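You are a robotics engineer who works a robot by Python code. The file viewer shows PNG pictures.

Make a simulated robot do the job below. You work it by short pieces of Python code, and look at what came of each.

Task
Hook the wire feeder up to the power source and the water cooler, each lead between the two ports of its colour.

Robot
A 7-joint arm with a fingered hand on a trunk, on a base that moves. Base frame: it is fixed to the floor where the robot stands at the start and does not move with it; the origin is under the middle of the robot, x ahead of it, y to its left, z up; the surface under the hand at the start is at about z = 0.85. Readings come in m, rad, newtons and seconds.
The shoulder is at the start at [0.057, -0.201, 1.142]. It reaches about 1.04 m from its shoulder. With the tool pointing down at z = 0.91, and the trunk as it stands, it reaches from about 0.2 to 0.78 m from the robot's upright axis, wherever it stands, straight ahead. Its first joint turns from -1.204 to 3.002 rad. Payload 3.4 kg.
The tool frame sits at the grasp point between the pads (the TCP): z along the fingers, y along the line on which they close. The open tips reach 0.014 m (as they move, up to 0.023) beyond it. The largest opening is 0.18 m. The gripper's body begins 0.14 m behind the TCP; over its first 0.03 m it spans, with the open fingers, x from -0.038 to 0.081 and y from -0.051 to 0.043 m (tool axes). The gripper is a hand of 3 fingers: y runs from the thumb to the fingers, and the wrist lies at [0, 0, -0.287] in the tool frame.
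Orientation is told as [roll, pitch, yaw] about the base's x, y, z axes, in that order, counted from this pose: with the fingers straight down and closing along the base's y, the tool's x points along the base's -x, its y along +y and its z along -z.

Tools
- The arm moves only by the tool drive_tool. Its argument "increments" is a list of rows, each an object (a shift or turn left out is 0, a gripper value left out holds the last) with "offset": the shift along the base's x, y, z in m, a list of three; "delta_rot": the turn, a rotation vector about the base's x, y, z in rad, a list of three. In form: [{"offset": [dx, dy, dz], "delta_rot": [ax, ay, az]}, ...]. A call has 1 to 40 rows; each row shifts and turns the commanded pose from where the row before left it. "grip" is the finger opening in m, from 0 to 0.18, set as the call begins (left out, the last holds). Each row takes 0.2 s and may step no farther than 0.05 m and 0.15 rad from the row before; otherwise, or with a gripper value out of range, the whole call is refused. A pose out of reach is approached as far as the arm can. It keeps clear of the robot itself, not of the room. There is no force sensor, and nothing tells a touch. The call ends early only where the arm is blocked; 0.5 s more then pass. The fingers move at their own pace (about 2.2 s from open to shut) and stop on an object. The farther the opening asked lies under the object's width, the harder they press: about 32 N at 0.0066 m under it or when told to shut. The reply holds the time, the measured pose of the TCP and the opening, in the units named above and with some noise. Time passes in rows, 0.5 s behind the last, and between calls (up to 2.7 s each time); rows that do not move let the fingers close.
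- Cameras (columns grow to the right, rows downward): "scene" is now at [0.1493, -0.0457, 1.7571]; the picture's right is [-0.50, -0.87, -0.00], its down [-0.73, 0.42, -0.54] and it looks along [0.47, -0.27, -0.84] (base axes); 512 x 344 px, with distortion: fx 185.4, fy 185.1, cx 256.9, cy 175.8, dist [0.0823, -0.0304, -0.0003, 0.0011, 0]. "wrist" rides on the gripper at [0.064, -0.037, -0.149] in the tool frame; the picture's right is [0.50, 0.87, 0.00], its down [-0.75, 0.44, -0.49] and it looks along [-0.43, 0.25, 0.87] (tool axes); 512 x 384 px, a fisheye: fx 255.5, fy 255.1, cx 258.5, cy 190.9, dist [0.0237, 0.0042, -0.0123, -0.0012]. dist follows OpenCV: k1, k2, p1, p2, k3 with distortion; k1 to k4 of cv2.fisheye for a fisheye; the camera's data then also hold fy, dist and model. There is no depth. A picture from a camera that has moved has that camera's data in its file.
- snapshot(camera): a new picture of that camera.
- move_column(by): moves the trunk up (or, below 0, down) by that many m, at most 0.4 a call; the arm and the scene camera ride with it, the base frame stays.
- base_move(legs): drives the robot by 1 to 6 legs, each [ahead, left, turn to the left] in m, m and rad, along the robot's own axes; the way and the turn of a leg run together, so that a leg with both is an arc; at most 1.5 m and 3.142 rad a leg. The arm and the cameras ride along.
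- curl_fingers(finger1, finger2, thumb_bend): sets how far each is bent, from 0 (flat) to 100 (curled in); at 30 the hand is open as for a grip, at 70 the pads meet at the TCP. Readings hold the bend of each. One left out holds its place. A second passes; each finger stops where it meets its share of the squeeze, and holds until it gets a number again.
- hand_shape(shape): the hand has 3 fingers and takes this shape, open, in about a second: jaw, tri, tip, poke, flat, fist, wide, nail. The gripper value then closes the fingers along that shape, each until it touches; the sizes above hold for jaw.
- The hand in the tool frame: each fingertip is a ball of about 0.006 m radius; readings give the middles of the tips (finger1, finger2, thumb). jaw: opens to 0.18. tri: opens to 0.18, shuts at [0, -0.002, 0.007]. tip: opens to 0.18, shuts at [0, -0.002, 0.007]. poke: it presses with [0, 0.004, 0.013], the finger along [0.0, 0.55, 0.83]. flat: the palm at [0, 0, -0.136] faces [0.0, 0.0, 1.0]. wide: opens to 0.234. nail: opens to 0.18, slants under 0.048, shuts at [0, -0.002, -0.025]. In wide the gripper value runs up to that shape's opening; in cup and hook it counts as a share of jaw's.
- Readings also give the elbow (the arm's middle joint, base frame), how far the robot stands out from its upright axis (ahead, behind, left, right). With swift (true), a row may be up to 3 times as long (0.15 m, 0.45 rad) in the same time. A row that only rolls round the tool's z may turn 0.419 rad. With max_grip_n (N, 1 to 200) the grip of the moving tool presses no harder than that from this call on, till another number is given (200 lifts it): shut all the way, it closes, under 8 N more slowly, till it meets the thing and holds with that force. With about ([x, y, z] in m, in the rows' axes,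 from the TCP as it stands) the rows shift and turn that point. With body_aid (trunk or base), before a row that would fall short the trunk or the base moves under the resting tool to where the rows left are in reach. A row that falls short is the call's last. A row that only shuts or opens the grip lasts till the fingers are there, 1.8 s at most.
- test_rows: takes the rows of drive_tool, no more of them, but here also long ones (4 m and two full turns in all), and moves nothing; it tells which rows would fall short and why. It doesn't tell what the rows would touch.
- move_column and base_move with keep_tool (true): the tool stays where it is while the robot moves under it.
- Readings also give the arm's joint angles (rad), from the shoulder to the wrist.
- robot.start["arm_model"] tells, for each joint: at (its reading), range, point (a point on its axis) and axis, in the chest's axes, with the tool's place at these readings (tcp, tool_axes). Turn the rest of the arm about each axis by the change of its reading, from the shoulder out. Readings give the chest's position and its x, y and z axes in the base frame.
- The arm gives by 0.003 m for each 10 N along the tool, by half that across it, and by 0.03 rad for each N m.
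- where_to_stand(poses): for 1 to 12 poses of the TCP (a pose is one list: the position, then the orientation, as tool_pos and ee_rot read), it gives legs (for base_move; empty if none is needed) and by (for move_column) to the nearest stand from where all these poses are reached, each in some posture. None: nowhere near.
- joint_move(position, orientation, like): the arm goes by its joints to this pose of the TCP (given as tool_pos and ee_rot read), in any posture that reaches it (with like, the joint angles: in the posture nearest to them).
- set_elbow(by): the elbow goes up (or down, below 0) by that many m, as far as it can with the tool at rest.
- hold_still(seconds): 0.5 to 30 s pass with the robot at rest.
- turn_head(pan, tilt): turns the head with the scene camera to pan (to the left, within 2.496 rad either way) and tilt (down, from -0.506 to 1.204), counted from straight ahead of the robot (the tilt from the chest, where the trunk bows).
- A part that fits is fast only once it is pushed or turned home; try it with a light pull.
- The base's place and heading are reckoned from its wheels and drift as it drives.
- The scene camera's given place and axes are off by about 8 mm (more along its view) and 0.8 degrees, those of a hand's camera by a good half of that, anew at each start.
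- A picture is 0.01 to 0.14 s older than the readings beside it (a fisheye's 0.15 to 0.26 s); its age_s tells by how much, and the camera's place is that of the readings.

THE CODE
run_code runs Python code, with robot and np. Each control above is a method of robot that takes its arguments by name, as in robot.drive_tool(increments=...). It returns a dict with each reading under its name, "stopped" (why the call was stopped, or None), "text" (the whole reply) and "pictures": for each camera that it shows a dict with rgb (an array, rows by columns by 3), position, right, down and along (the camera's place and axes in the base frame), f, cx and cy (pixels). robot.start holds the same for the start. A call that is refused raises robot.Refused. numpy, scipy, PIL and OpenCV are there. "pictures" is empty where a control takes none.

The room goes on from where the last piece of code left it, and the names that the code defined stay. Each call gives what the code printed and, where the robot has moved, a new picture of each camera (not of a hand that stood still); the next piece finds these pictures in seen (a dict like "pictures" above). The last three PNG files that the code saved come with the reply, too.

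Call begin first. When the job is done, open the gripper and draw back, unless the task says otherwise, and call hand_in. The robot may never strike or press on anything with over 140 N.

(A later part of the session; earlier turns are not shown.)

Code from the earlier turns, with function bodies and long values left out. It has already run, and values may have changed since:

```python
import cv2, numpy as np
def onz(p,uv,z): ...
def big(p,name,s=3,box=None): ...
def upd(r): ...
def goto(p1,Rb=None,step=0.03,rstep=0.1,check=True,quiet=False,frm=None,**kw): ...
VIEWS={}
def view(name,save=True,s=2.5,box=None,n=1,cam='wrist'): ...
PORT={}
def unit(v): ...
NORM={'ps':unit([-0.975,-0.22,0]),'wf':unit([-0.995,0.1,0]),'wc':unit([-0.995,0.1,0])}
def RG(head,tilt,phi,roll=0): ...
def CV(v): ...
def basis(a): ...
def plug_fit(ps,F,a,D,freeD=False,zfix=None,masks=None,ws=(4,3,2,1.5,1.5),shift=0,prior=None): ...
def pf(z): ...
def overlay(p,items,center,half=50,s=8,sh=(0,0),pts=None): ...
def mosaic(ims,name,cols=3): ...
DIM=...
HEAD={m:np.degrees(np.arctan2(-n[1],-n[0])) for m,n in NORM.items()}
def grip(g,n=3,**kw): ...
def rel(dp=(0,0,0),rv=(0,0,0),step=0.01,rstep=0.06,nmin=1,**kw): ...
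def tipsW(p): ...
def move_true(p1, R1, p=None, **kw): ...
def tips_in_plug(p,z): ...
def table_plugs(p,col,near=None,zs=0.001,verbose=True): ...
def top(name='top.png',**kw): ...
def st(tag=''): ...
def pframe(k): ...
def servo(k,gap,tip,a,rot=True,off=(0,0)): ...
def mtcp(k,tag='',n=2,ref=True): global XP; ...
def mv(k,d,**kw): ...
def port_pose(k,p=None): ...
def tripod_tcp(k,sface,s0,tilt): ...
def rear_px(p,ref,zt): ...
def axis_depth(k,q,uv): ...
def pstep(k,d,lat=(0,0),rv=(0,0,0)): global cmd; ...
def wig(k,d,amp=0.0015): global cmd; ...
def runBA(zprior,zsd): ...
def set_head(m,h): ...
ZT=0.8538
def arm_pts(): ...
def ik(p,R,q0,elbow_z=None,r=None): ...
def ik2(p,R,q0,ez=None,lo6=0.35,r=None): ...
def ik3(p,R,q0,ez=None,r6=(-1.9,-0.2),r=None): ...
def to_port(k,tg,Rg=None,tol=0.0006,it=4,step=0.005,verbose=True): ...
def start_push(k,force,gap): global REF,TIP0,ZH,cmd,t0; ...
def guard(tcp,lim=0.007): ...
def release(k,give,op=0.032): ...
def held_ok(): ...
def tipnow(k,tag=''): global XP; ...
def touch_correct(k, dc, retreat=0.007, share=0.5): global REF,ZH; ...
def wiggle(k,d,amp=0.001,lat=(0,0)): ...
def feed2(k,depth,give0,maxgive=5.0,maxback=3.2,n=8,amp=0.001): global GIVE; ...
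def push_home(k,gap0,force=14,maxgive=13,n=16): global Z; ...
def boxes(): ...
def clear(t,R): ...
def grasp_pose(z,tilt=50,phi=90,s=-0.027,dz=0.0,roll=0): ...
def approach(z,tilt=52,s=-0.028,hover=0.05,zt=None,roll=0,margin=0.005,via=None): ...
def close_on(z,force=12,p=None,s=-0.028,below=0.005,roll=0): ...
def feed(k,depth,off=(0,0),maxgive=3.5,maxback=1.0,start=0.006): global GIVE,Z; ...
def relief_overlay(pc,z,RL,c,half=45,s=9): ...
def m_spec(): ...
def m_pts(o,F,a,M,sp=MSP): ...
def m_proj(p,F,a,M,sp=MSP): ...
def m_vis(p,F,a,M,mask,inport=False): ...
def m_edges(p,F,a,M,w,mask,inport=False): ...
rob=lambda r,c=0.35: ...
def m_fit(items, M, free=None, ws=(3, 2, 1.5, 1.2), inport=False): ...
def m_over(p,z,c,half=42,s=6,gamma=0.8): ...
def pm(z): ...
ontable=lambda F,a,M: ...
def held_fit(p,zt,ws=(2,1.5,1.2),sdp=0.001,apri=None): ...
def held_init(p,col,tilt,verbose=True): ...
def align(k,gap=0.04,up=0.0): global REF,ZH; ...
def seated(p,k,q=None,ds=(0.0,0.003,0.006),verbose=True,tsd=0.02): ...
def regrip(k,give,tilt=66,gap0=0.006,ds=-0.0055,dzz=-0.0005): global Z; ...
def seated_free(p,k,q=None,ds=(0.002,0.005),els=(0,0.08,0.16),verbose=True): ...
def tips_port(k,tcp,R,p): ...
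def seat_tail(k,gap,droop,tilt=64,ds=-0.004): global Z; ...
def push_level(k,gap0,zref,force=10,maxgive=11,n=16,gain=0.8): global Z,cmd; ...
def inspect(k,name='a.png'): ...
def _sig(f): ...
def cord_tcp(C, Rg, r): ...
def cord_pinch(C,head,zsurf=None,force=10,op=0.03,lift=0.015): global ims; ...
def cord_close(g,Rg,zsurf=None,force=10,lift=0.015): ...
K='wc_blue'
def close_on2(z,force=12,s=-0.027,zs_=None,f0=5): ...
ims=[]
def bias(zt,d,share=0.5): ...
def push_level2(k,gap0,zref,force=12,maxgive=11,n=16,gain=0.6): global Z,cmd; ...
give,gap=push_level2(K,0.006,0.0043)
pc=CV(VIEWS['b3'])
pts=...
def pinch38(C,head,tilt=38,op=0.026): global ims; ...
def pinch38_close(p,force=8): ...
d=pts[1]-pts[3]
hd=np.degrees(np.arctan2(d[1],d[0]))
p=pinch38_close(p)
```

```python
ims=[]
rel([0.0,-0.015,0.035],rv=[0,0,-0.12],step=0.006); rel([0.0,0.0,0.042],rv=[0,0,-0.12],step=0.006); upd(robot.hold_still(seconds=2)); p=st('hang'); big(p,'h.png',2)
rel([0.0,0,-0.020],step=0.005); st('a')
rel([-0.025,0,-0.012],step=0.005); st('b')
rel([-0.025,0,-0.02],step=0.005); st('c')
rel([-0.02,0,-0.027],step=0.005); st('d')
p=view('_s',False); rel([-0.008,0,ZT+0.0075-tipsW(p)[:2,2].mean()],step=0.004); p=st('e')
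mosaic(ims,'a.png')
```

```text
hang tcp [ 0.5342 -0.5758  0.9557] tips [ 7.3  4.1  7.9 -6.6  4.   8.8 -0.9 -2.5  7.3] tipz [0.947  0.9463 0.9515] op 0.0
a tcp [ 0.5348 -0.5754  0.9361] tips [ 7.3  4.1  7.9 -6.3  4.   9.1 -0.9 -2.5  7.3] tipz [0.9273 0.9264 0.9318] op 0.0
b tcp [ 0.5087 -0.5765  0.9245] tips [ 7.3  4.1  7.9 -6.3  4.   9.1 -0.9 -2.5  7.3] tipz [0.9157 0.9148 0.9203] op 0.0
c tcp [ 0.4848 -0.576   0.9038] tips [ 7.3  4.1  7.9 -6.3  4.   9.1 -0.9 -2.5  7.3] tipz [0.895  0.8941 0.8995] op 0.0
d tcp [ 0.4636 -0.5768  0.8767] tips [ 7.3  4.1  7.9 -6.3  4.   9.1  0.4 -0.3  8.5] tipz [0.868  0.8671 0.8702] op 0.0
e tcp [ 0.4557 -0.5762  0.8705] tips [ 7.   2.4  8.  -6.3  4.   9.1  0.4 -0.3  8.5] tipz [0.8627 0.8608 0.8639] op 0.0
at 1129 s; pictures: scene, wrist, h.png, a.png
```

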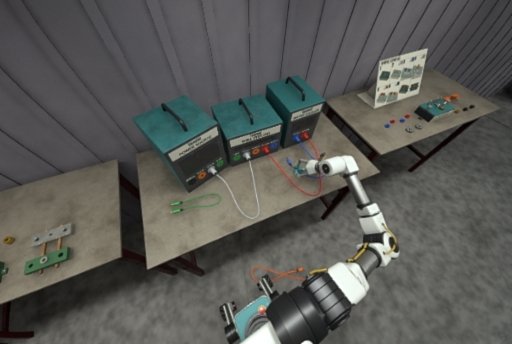

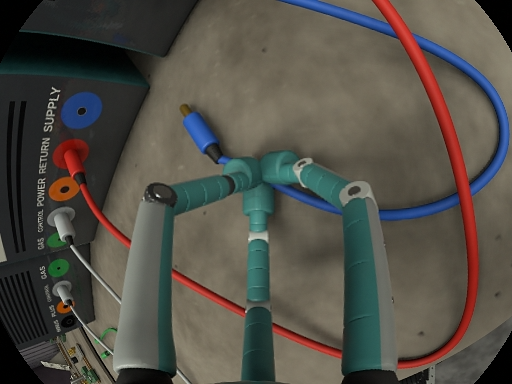

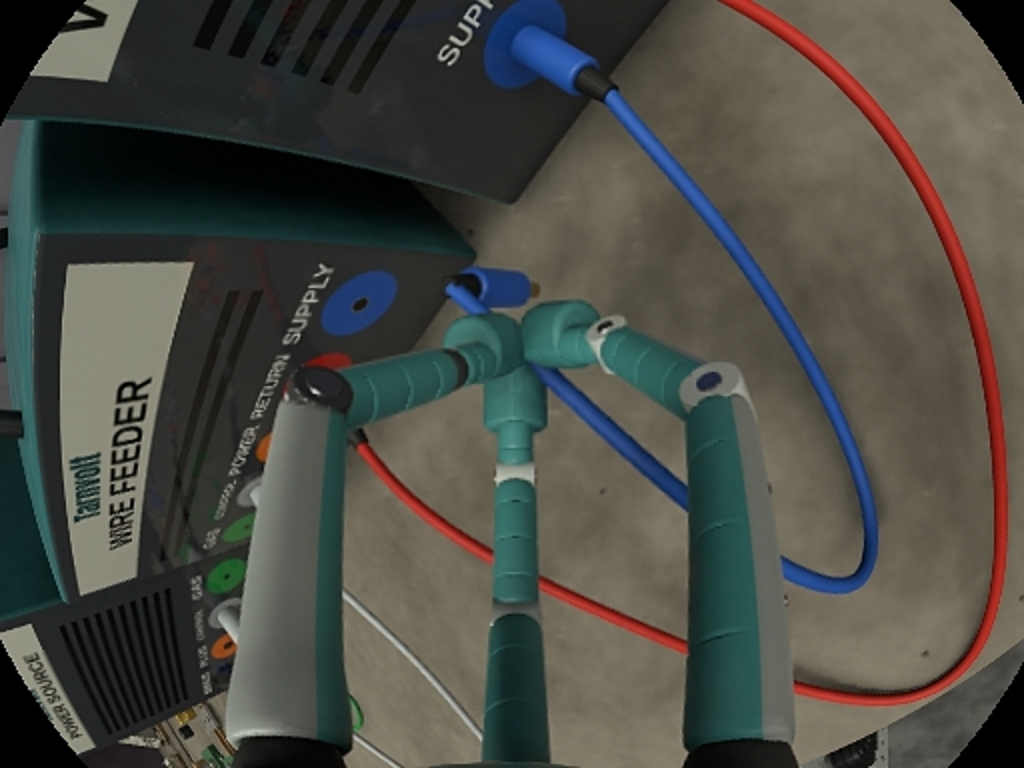

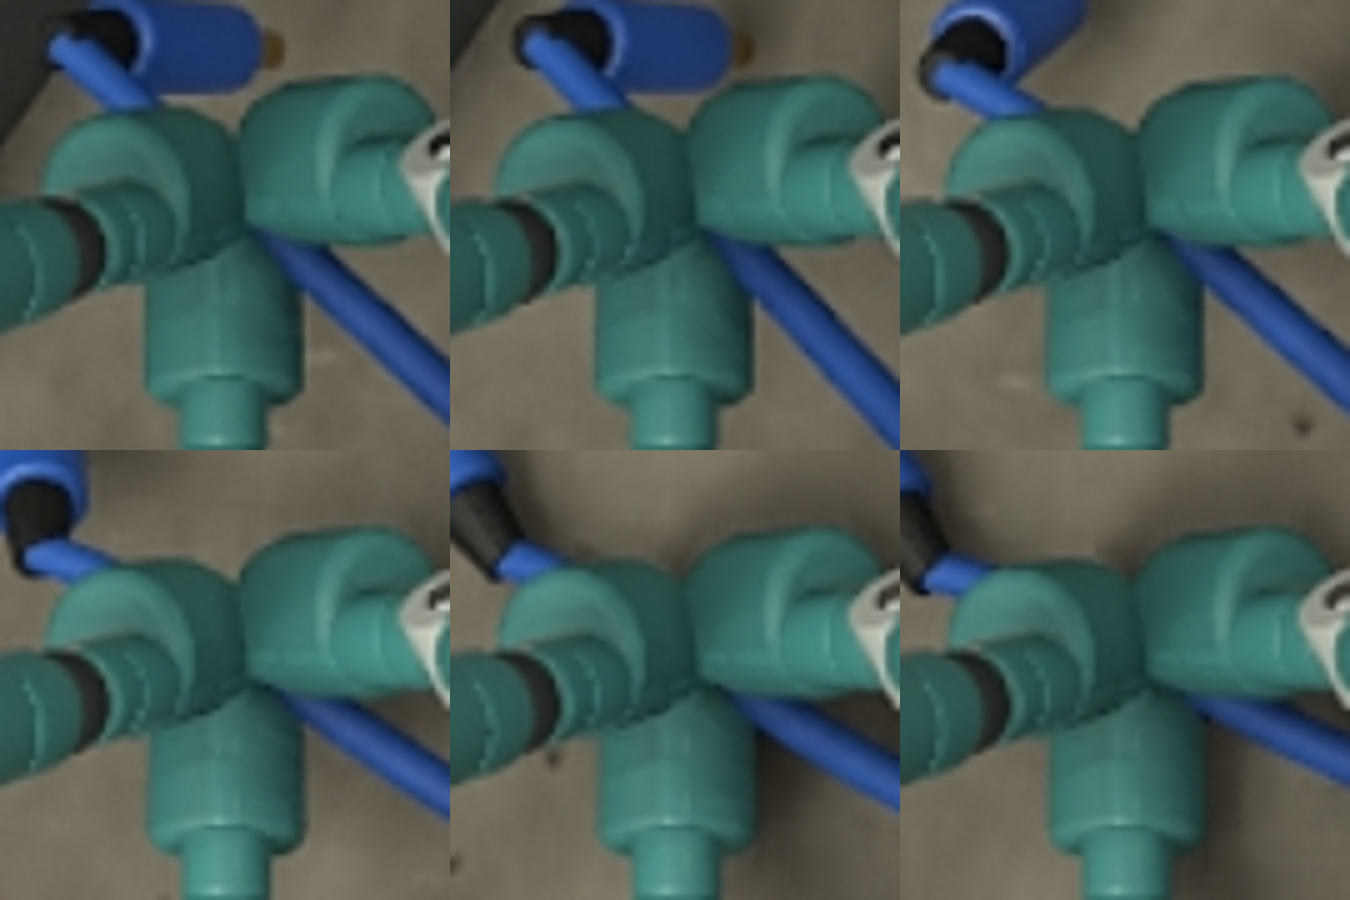

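```python
rel([0,0,-0.001]); grip(0.008,max_grip_n=8); grip(0.008,n=5); rel([0,0,0.05],step=0.004); grip(0.04); upd(robot.hold_still(seconds=1.5))
p=view('b4',True,n=2); zs=table_plugs(p,'blue',zs=0.0003)
```

```text
at 1139 s; pictures: scene, wrist, b4.png
```

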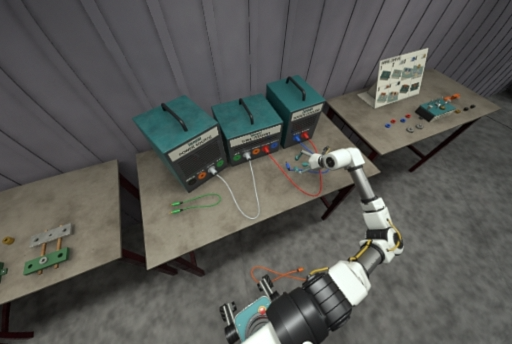

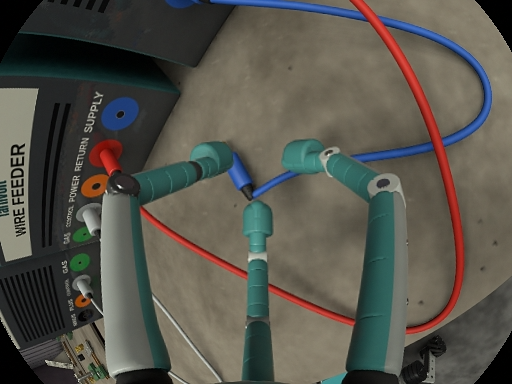

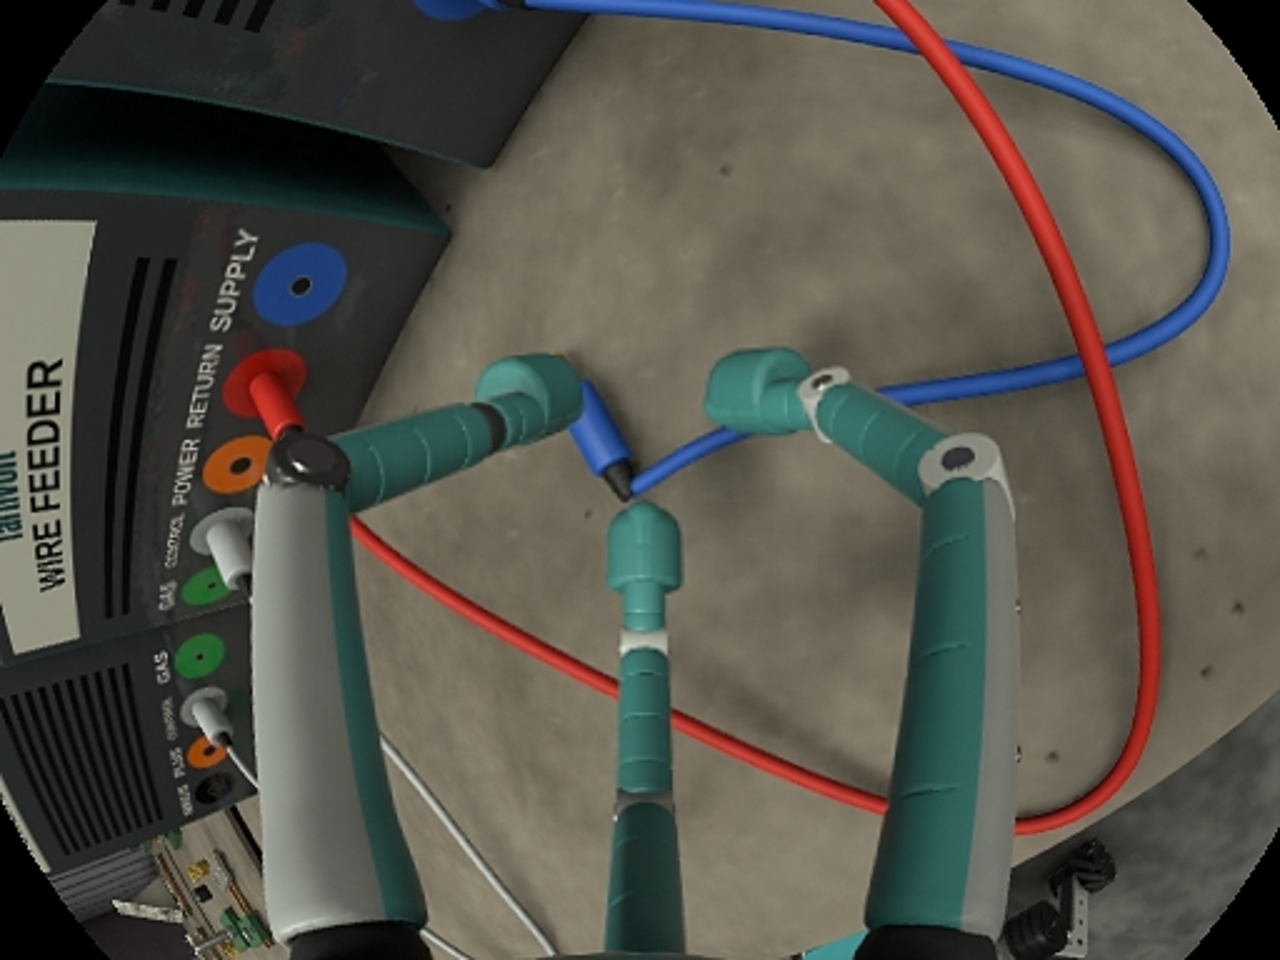

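```python
K='wf_blue'
goto([0.485,-0.535,0.925],RG(-18,50,90),step=0.015,rstep=0.06)
p=view('b4',False,n=2); zs=table_plugs(p,'blue',zs=0.0003)
if zs:
    z=zs[0]; p,z=approach(z,tilt=52,s=-0.027,hover=0.04)
    mosaic([overlay(CV(p),[z],(258,178),45,6)],'a.png')
```

```text
at [ 0.4841 -0.5335  0.9256] err mm [-0.9  1.5  0.6] rot err [ 0.001  0.002 -0.007] q [0.065, 1.108, 0.44, 1.967, -2.311, 1.279, 0.468]
blue F=[ 0.521  -0.5464  0.8624] head=-16.3 elev=-3.1 D=[ 8.79 35.54  4.3  17.83] rms=0.25 n=42 sd=[0.28 0.09 0.3 ],[0.4 0.7]
clearance (np.float64(0.021), ('table', 5)) (np.float64(0.061), ('table', 5))
hover F=[ 0.521  -0.5468  0.8624] head=-16.9 elev=-2.7 D=[ 8.79 35.54  4.3  17.83] rms=0.25 n=42 sd=[0.31 0.09 0.3 ],[0.4 0.6]
down  F=[ 0.521  -0.5459  0.8624] head=-16.5 elev=-1.2 D=[ 8.79 35.54  4.3  17.83] rms=0.21 n=34 sd=[0.39 0.09 0.29],[0.4 0.7]
[-27.  -17.2  -1.3 -26.   17.6  -1.2  -8.6  -0.2  21.9] [0.8618 0.8618 0.8845] [0.003, 1.026, 0.412, 1.923, -2.381, 1.129, 0.405]
at 1147 s; pictures: scene, wrist, a.png
```

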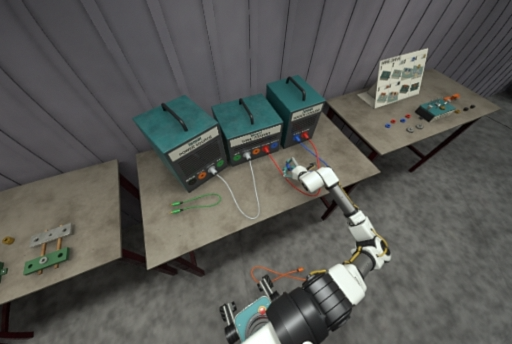

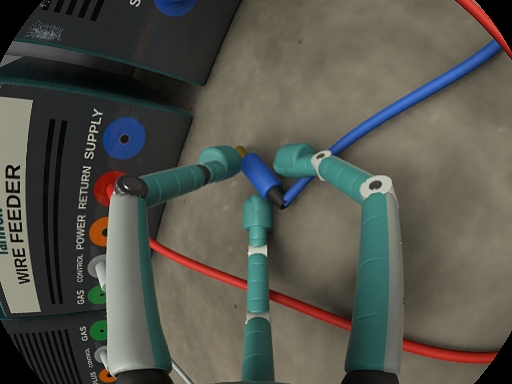

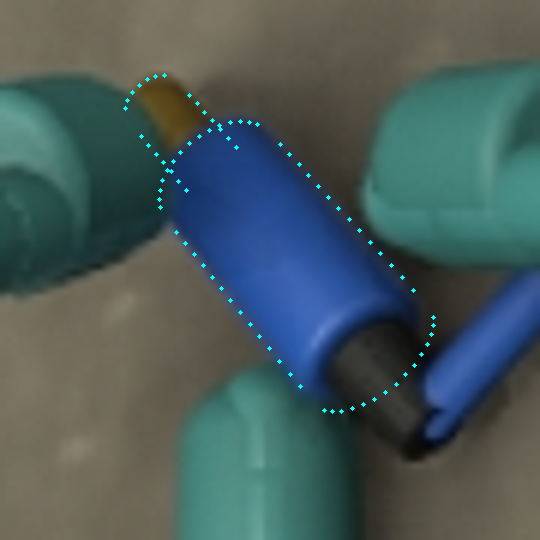

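```python
ims=[]; ok=close_on2(z)
if ok:
    rel([0.02,0.004,0.04],step=0.008); st('up')
    if held_ok():
        goto(PORT[K]+NORM['wf']*0.095+[0,0,0.008],RG(HEAD['wf'],54,90),step=0.010,rstep=0.04)
        p=view('h',False,n=4); z,ZH=held_init(p,'blue',54); ims.append(m_over(CV(p),z,(258,178),45,5)); held_ok()
mosaic(ims,'a.png')
```

```text
low tcp [ 0.494  -0.5397  0.8683] tips [ 13.9   6.6   6.5 -14.4   6.3   6.6   0.3 -16.2   7.4] tipz [0.8592 0.8592 0.8765] op 0.0194
shut tcp [ 0.4947 -0.54    0.8686] tips [ 13.2   4.8   6.7 -12.7   5.8   7.1   0.  -11.    7. ] tipz [0.8607 0.8595 0.8729] op 0.0146
again tcp [ 0.4938 -0.5384  0.8675] tips [ 13.2   4.8   6.7 -12.7   5.8   7.1   0.  -11.    7. ] tipz [0.8597 0.8585 0.8719] op 0.0152
lift0 tcp [ 0.4951 -0.5393  0.8733] tips [ 13.2   4.8   6.7 -12.7   5.8   7.1   0.2 -10.2   6.3] tipz [0.8654 0.8643 0.8774] op 0.0146
lift tcp [ 0.4951 -0.5393  0.8732] tips [ 12.    3.6   5.8 -11.8   6.    7.3   0.4  -5.5   5.3] tipz [0.8669 0.8639 0.8743] op 0.0128
up tcp [ 0.515  -0.5325  0.9143] tips [ 12.    3.6   5.8 -11.8   6.    7.3   0.4  -5.5   5.3] tipz [0.908  0.905  0.9154] op 0.0128
at [ 0.5445 -0.5145  0.9327] err mm [-2.1 -1.2  0.2] rot err [-0.002 -0.003  0.001] q [0.23, 1.103, 0.264, 1.794, -2.171, 1.075, 0.199]
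   -0.091 50 0.21 [ 0.0024 -0.0082  0.0315] [ 0.0571 -0.5257  0.8487]
   -0.091 50 0.21 [ 0.0024 -0.0082  0.0315] [ 0.0571 -0.5257  0.8487]
   -0.089 50 0.21 [ 0.0023 -0.0081  0.0319] [ 0.0582 -0.5276  0.8475]
   -0.089 50 0.21 [ 0.0023 -0.0081  0.0319] [ 0.0582 -0.5276  0.8475]
at 1164 s; pictures: scene, wrist, a.png
```

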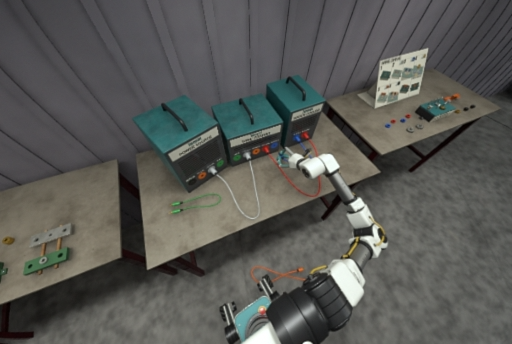

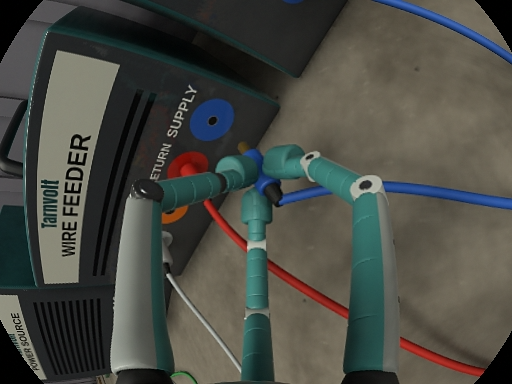

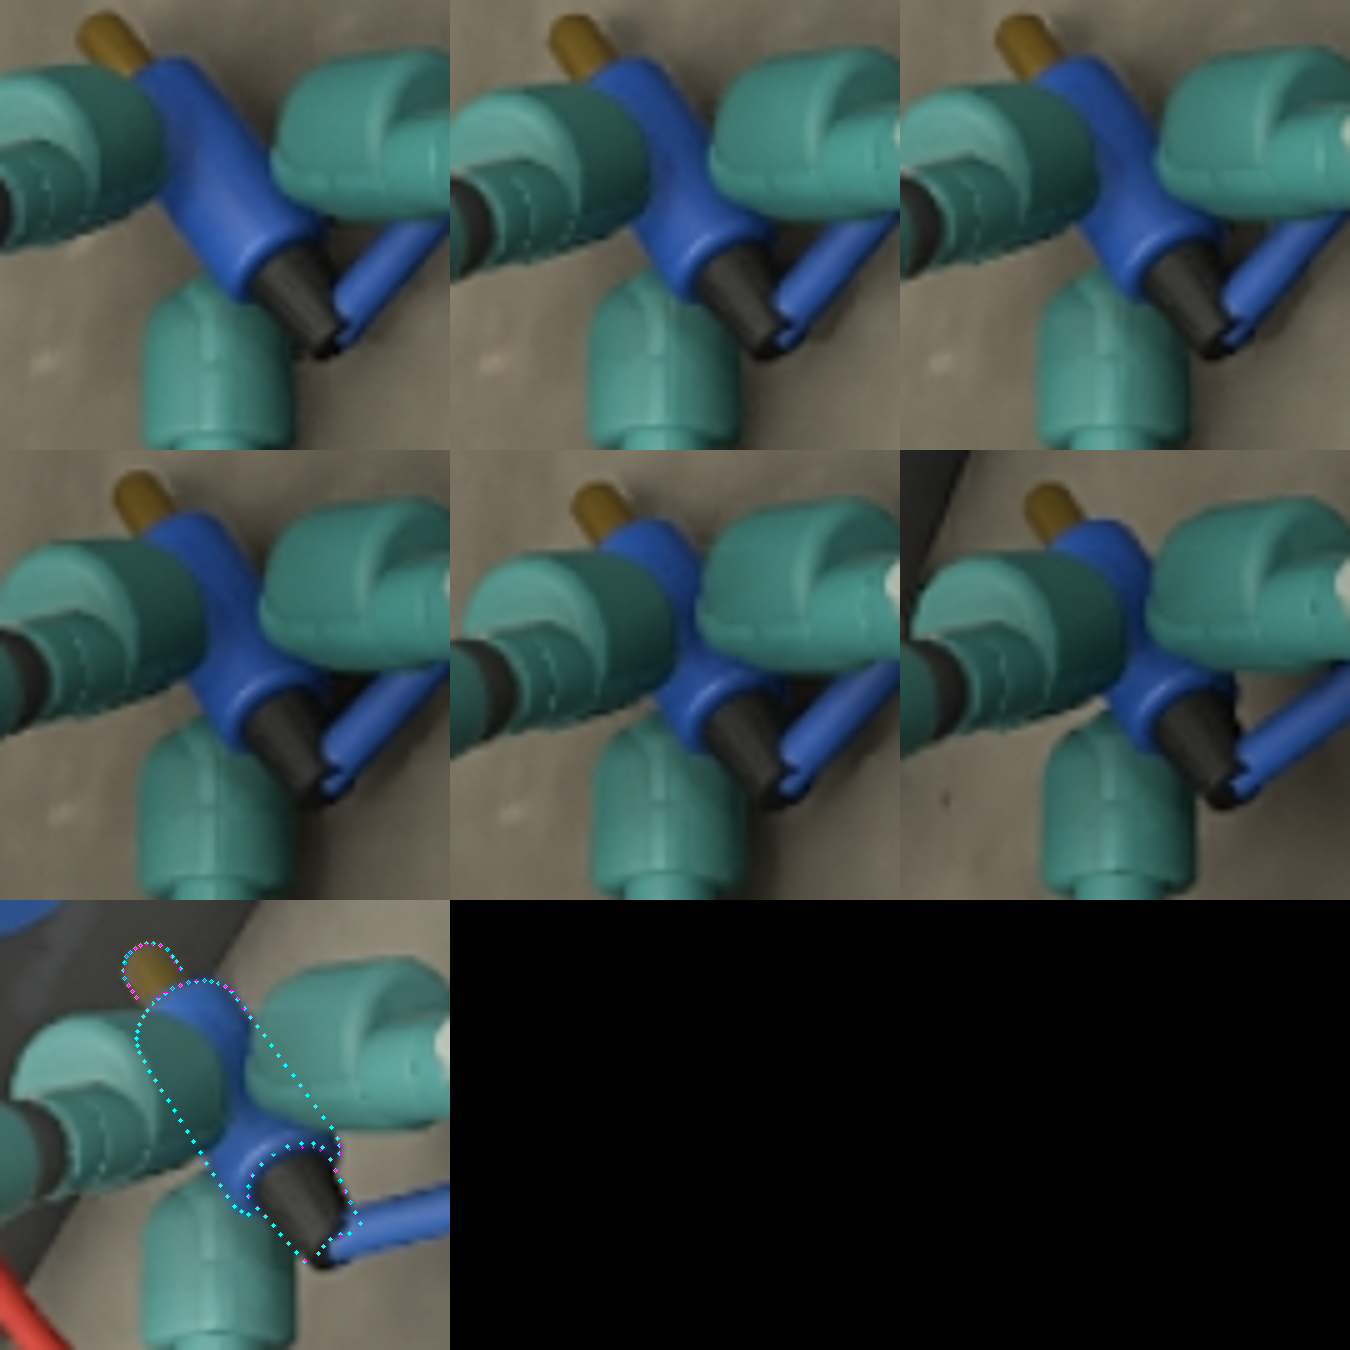

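```python
Z=[align(K,0.035)]
ZH0=dict(ZH); ZH=bias(ZH,0.0022,0.7)
tip,s=tipnow(K,'cor'); a=pframe(K)@port_pose(K,VIEWS['_i'])[1]@ZH['a']; servo(K,0.012,tip,a)
dep=feed(K,0.0065)
mosaic(Z,'a.png',4)
```

```text
align tip [-48.6  -4.5  -4.1] yaw -3.1 el -3.9 [ 0.0024 -0.0082  0.0315] [ 0.0579 -0.5266  0.8481] rms 0.20 n 50
again [ 0.0023 -0.0081  0.0317] [ 0.0579 -0.5271  0.8478] tip [ 0.0034 -0.0175  0.0468] was [ 0.0034 -0.0176  0.0466] rms 0.21 n 47 [0.216, 1.072, 0.271, 1.756, -2.136, 0.976, 0.101]
cor tip [-32.1   1.1  -2.2] yaw 0.1 el -0.9 back 0.0 across 0.0 m1.00 | tips [ 12   4   6 -12   6   7   0  -6   5]
a tip [-12.9   1.   -0.2] yaw 0.2 el 0.2 back 0.2 across 0.8 m0.99 | tips [ 12   4   6 -12   7   8   0  -5   5]
g tip [-11.5   0.    0.9] yaw 0.2 el 0.2 back 6.9 across -13.2 m0.47 | tips [ 4  4  8 -5  4  8  0 -2  7]
g tip [-7.7  0.2  1.3] yaw 0.2 el 0.1 back 7.5 across -12.1 m0.48 | tips [ 4  4  7 -4  4  9  0 -2  7]
g tip [-5.7  0.  -1. ] yaw 0.3 el 0.1 back 7.5 across -12.1 m0.49 | tips [ 4  4  7 -4  4  9  0 -2  7]
0 tip [-4.5 -0.3  0.4] yaw 0.2 el 0.1 back 7.5 across -12.1 m0.49 | tips [ 4  4  7 -4  4  9  0 -2  7]
        depth -4.5 give 0.3
HOLD LOOKS WRONG [[ 0.0041  0.0035  0.0073]
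 [-0.0042  0.0041  0.0086]
 [-0.0003 -0.0023  0.0072]]
at 1173 s; pictures: scene, wrist, a.png
```

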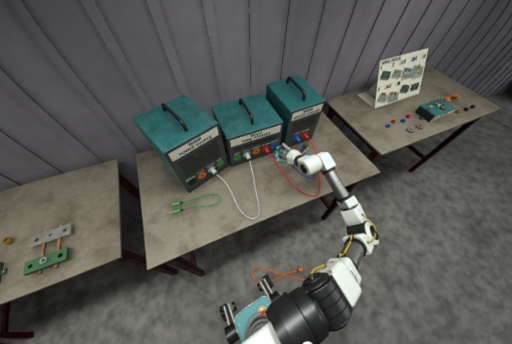

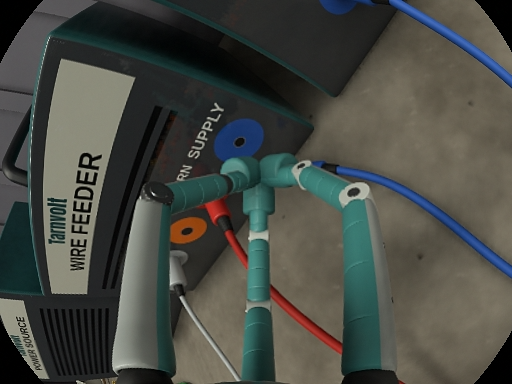

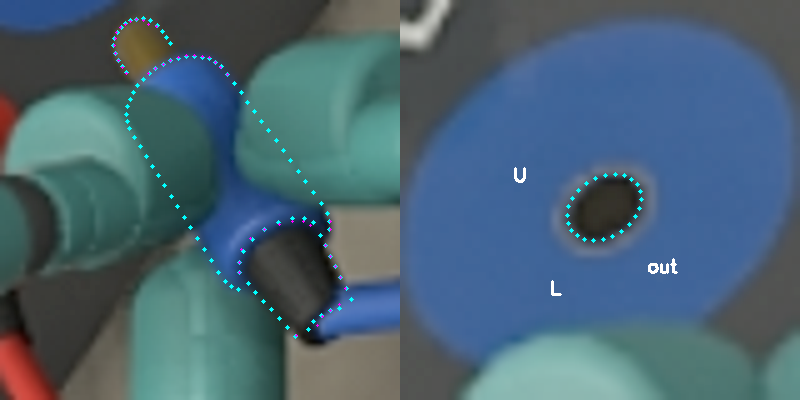

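```python
mv(K,[-0.05,0,0.02],step=0.01); grip(0.06,max_grip_n=8)
goto([0.50,-0.555,0.94],RG(5,42,90),step=0.015,rstep=0.06)
p=view('b5',True,n=2); zs=table_plugs(p,'blue',zs=0.0003); top('top.png')
```

```text
at [ 0.4992 -0.5548  0.9378] err mm [-0.8  0.2 -2.2] rot err [-0.003  0.005  0.004] q [0.176, 1.267, 0.318, 1.588, -1.773, 1.208, -0.178]
blue F=[ 0.6239 -0.517   0.8623] head=37.1 elev=-2.9 D=[ 8.79 35.54  4.3  17.83] rms=0.24 n=52 sd=[0.32 0.22 0.29],[0.3 0.7]
at 1179 s; pictures: scene, wrist, b5.png, top.png
```

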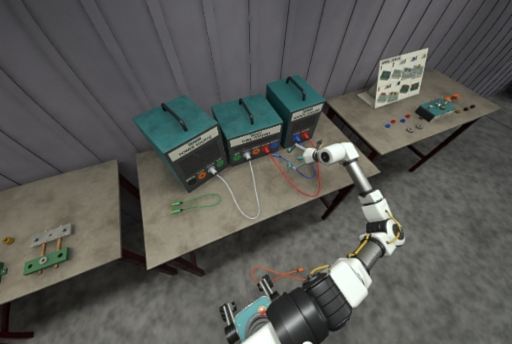

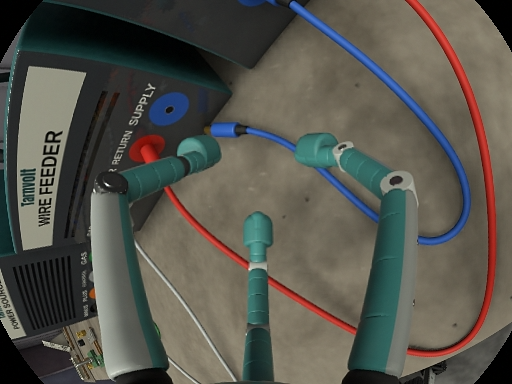

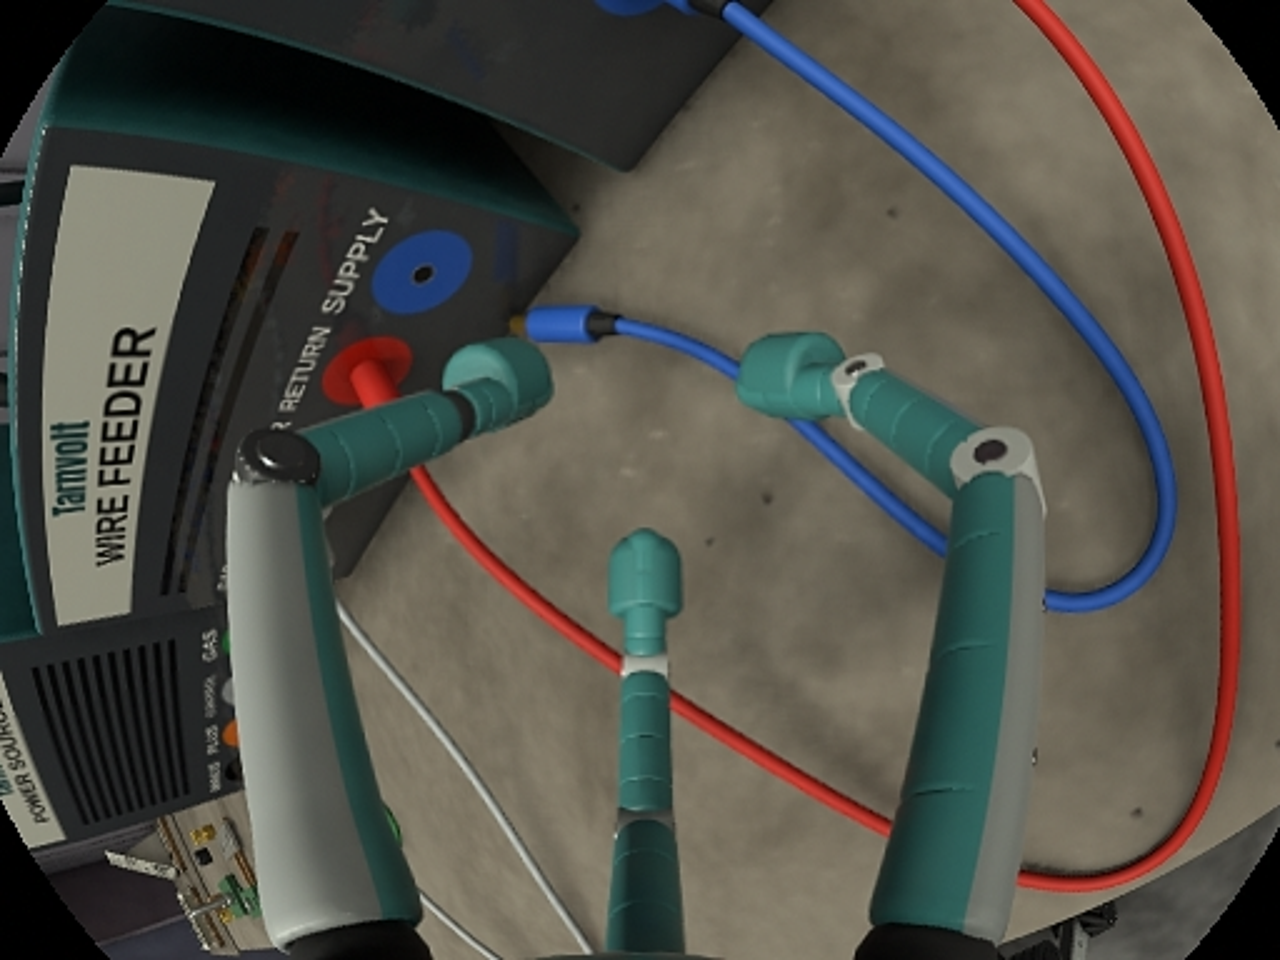

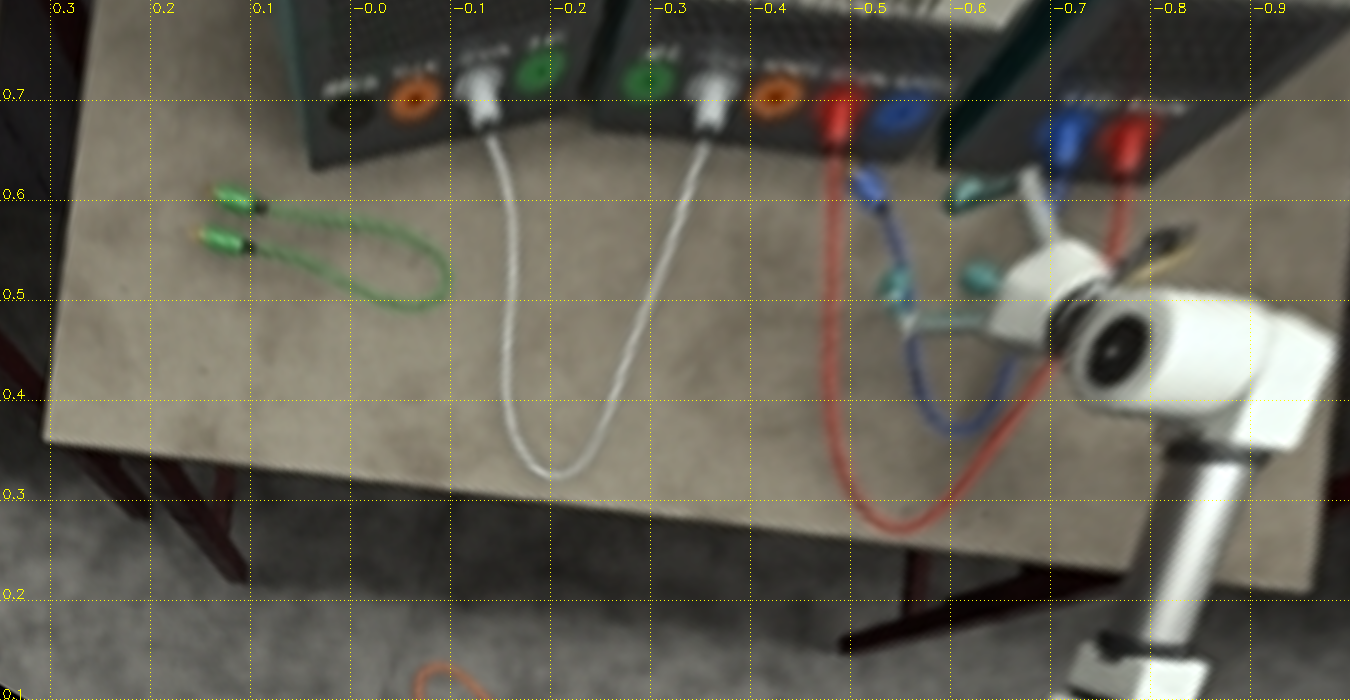

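```python
pc=CV(VIEWS['b5'])
pts=[onz(pc,np.array(uv)/2.5-0.3,ZT+h) for uv,h in [((618,326),0.0088),((680,340),0.006),((735,370),0.004),((805,428),0.0035)]]
print(np.round(pts,4))
d=pts[1]-pts[2]; hd=np.degrees(np.arctan2(d[1],d[0])); print(hd)
p=pinch38(pts[1]*0.8+pts[2]*0.2,hd); p=pinch38_close(p)
rel([-0.04,-0.008,-0.005],step=0.005); p=st('drag'); mosaic(ims,'a.png')
```

```text
[[ 0.5845 -0.5459  0.8626]
 [ 0.5571 -0.5604  0.8598]
 [ 0.5304 -0.5673  0.8578]
 [ 0.4936 -0.5708  0.8573]]
14.419370129086802
[ 0.5522 -0.5617  0.8673] (np.float64(0.028), ('table', 5))
hover tcp [ 0.5503 -0.5631  0.8815] tips [ 17.6   9.6   6.4 -17.1  10.6   6.5  -0.4 -19.3   7. ] tipz [0.8706 0.8699 0.8879] op 0.0264
low tcp [ 0.5507 -0.5626  0.8717] tips [ 17.6   9.6   6.4 -17.1  10.6   6.5  -0.4 -19.3   7. ] tipz [0.8607 0.86   0.8781] op 0.0264
part tcp [ 0.5509 -0.5627  0.8717] tips [ 11.2   5.4   7.3  -9.2   5.6   6.4   0.9 -12.2   7.7] tipz [0.8626 0.8632 0.8732] op 0.0129
shut tcp [ 0.5525 -0.5633  0.8656] tips [ 6.2  1.7  7.6 -7.   2.5  8.4 -0.7 -3.5  9.2] tipz [0.8585 0.8574 0.8605] op 0.0
lift tcp [ 0.5446 -0.5635  0.8789] tips [ 7.8  2.3  9.  -7.2  2.7  8.5 -0.1 -2.3  7.6] tipz [0.8704 0.8705 0.8743] op 0.0
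drag tcp [ 0.5055 -0.5688  0.8729] tips [ 7.1  2.4  8.8 -7.2  2.7  8.5 -0.1 -2.3  7.6] tipz [0.8645 0.8646 0.8684] op 0.0
at 1196 s; pictures: scene, wrist, a.png
```

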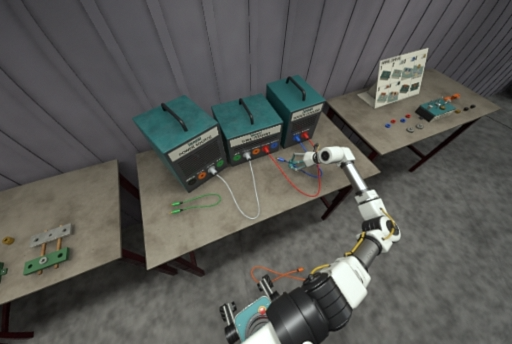

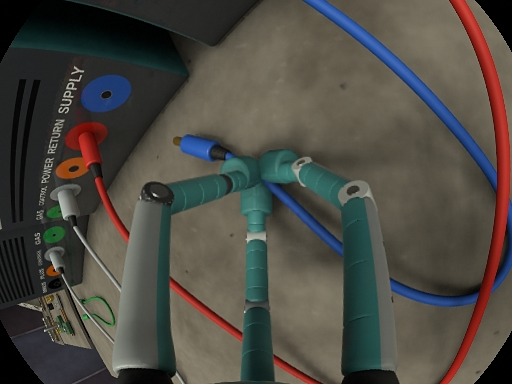

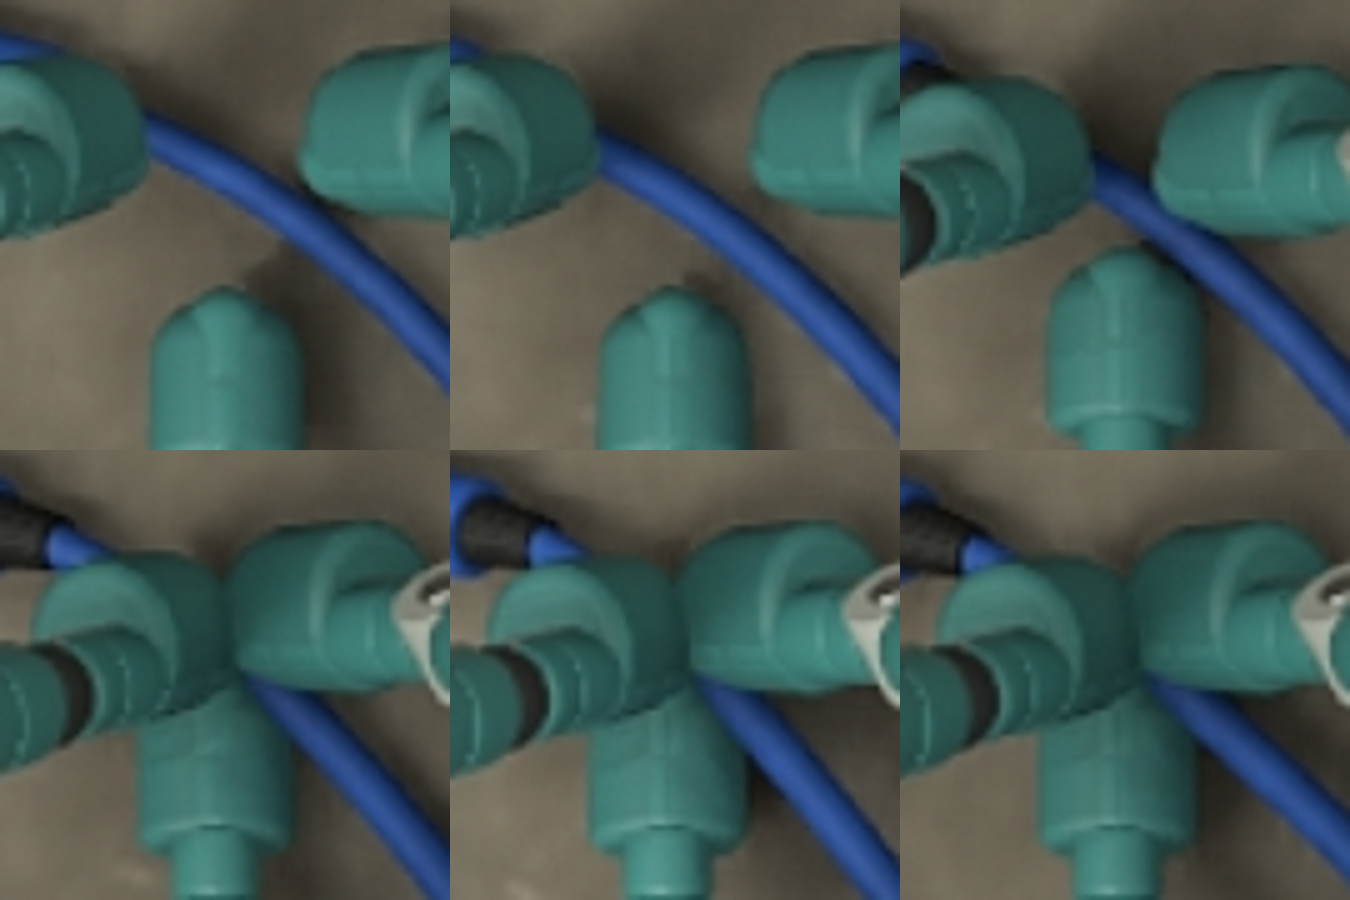

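```python
rel([0,0,-0.003]); grip(0.010,max_grip_n=8); grip(0.010,n=5); rel([0,0,0.04],step=0.005); grip(0.045); upd(robot.hold_still(seconds=1.0))
goto([0.525,-0.565,0.915],RG(30,50,90),step=0.015,rstep=0.06)
p=view('b4',False,n=2); zs=table_plugs(p,'blue',near=(0.58,-0.53),zs=0.0003)
if zs:
    z=zs[0]; p,z=approach(z,tilt=52,s=-0.027,hover=0.04)
    mosaic([overlay(CV(p),[z],(258,178),45,6)],'a.png')
```

```text
at [ 0.5245 -0.5643  0.915 ] err mm [-0.5  0.7  0. ] rot err [-0.003  0.     0.004] q [0.41, 1.161, 0.119, 1.192, -1.407, 1.251, -0.972]
at 1206 s; pictures: scene, wrist
```

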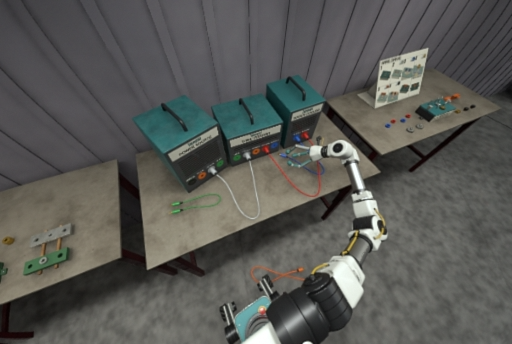

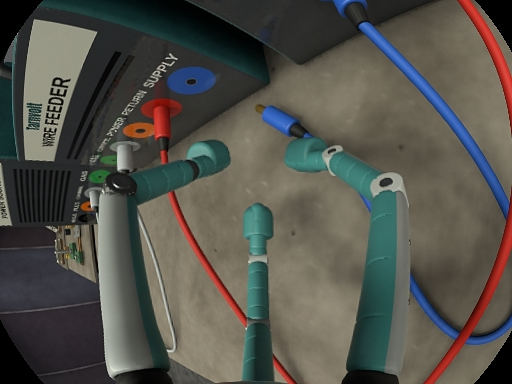

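```python
pc=CV(VIEWS['b4'])
F=onz(pc,np.array([267,113.]),ZT+0.0088); Rr=onz(pc,np.array([295,129.]),ZT+0.0088); print(F,Rr)
z=plug_fit([pc],F,unit(F-Rr),DIM['blue'],zfix=(ZT,0.0003,0.02),ws=(5,4,3,2,1.5,1.5)); print(pf(z))
o=overlay(pc,[z],(280,122),45,6)
if z['rms']<0.35 and z['n']>35:
    p,z=approach(z,tilt=52,s=-0.027,hover=0.04)
    mosaic([o,overlay(CV(p),[z],(258,178),45,6)],'a.png')
```

```text
[ 0.6013 -0.5533  0.8626] [ 0.5709 -0.577   0.8626]
F=[ 0.5997 -0.5551  0.8623] head=37.7 elev=-2.5 D=[ 8.79 35.54  4.3  17.83] rms=0.24 n=57 sd=[0.25 0.23 0.29],[0.2 0.6]
clearance (np.float64(0.02), ('table', 5)) (np.float64(0.047), ('wc', 0))
hover F=[ 0.601  -0.5549  0.8625] head=38.3 elev=-2.6 D=[ 8.79 35.54  4.3  17.83] rms=0.23 n=39 sd=[0.17 0.28 0.3 ],[0.4 0.7]
down  F=[ 0.6024 -0.5565  0.8624] head=39.4 elev=-1.2 D=[ 8.79 35.54  4.3  17.83] rms=0.24 n=33 sd=[0.19 0.33 0.29],[0.4 0.7]
[-25.9 -17.3  -0.1 -25.2  16.9  -0.5  -7.9  -0.8  24.2] [0.8628 0.8624 0.8867] [0.864, 0.997, -0.164, 0.726, -1.463, 1.388, -1.332]
at 1213 s; pictures: scene, wrist, a.png
```

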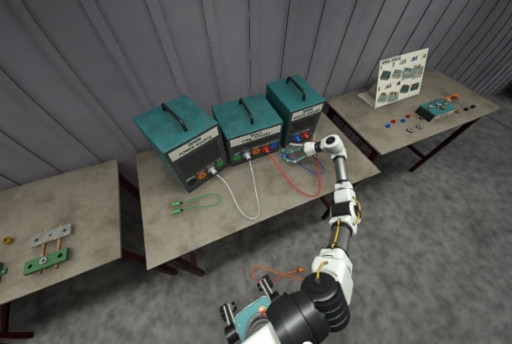

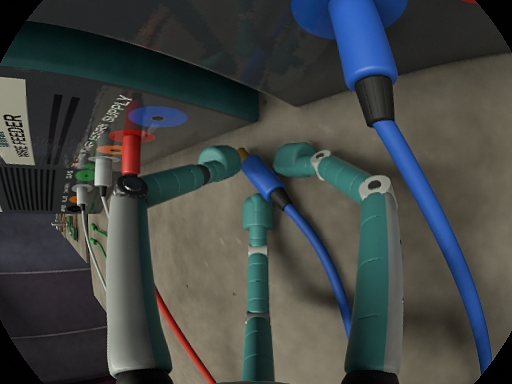

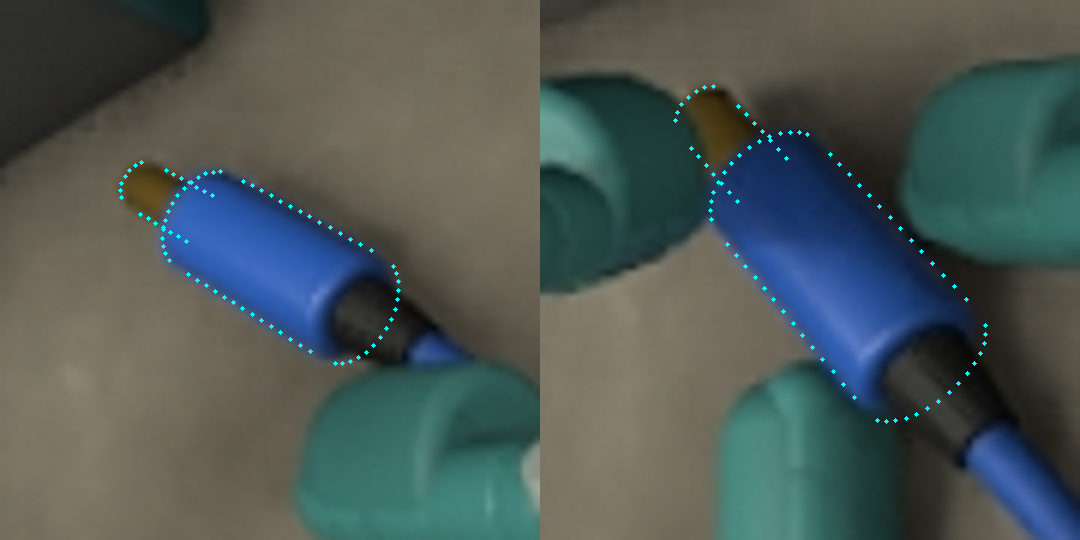

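```python
def close_on3(z,force=8,s=-0.027,zs_=None,f0=4):
    R=z['D'][0]; zs_=ZT if zs_ is None else zs_
    p=VIEWS['h2']; T=tips_in_plug(p,z)[:2].mean(0)/1000; e1,e2=basis(z['a'])
    rel(z['a']*(s-T[0])*0.8-e1*T[1]*0.8)
    grip(2*(R+0.0065)/0.866-0.012,max_grip_n=8)
    zc=zs_+R; want=max(zc-0.0058,zs_+0.0040)
    p=view('_s',False); tz=tipsW(p)[:2,2]; rel([0,0,want+0.0010-tz.mean()],step=0.003)
    grip(2*(R+0.0044)/0.866-0.012,max_grip_n=5)
    for i in range(3):
        p=view('_s',False); tz=tipsW(p)[:2,2]
        if tz.mean()<want+0.0005: break
        rel([0,0,want-tz.mean()-0.0006],step=0.003)
    st('low')
    grip(0.0,n=1,max_grip_n=f0); p=st('shut'); tz=tipsW(p)[:2,2]
    rel([0,0,0.008],step=0.003); st('lift0')
    if not held_ok(): return False
    grip(0.0,max_grip_n=force); st('lift')
    return held_ok()
ims=[]; ok=close_on3(z); mosaic(ims,'a.png')
```

```text
low tcp [ 0.5798 -0.5733  0.8679] tips [ 14.    8.3   7.4 -14.2   8.2   6.8   0.4 -16.    7. ] tipz [0.8568 0.8573 0.8762] op 0.0179
shut tcp [ 0.5799 -0.5734  0.8675] tips [ 12.5   6.1   7.2 -13.3   6.2   6.8   0.1 -11.3   7.9] tipz [0.8583 0.8585 0.8716] op 0.0141
lift0 tcp [ 0.5811 -0.5738  0.8759] tips [ 12.9   6.    8.  -14.5   6.3   8.2   0.2 -10.    5.7] tipz [0.8662 0.8659 0.8803] op 0.0132
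lift tcp [ 0.5811 -0.5737  0.8757] tips [ 12.8   7.1   6.9 -13.4   6.2   7.1  -0.8  -8.5   5.5] tipz [0.8659 0.8665 0.879 ] op 0.014
at 1224 s; pictures: scene, wrist, a.png
```

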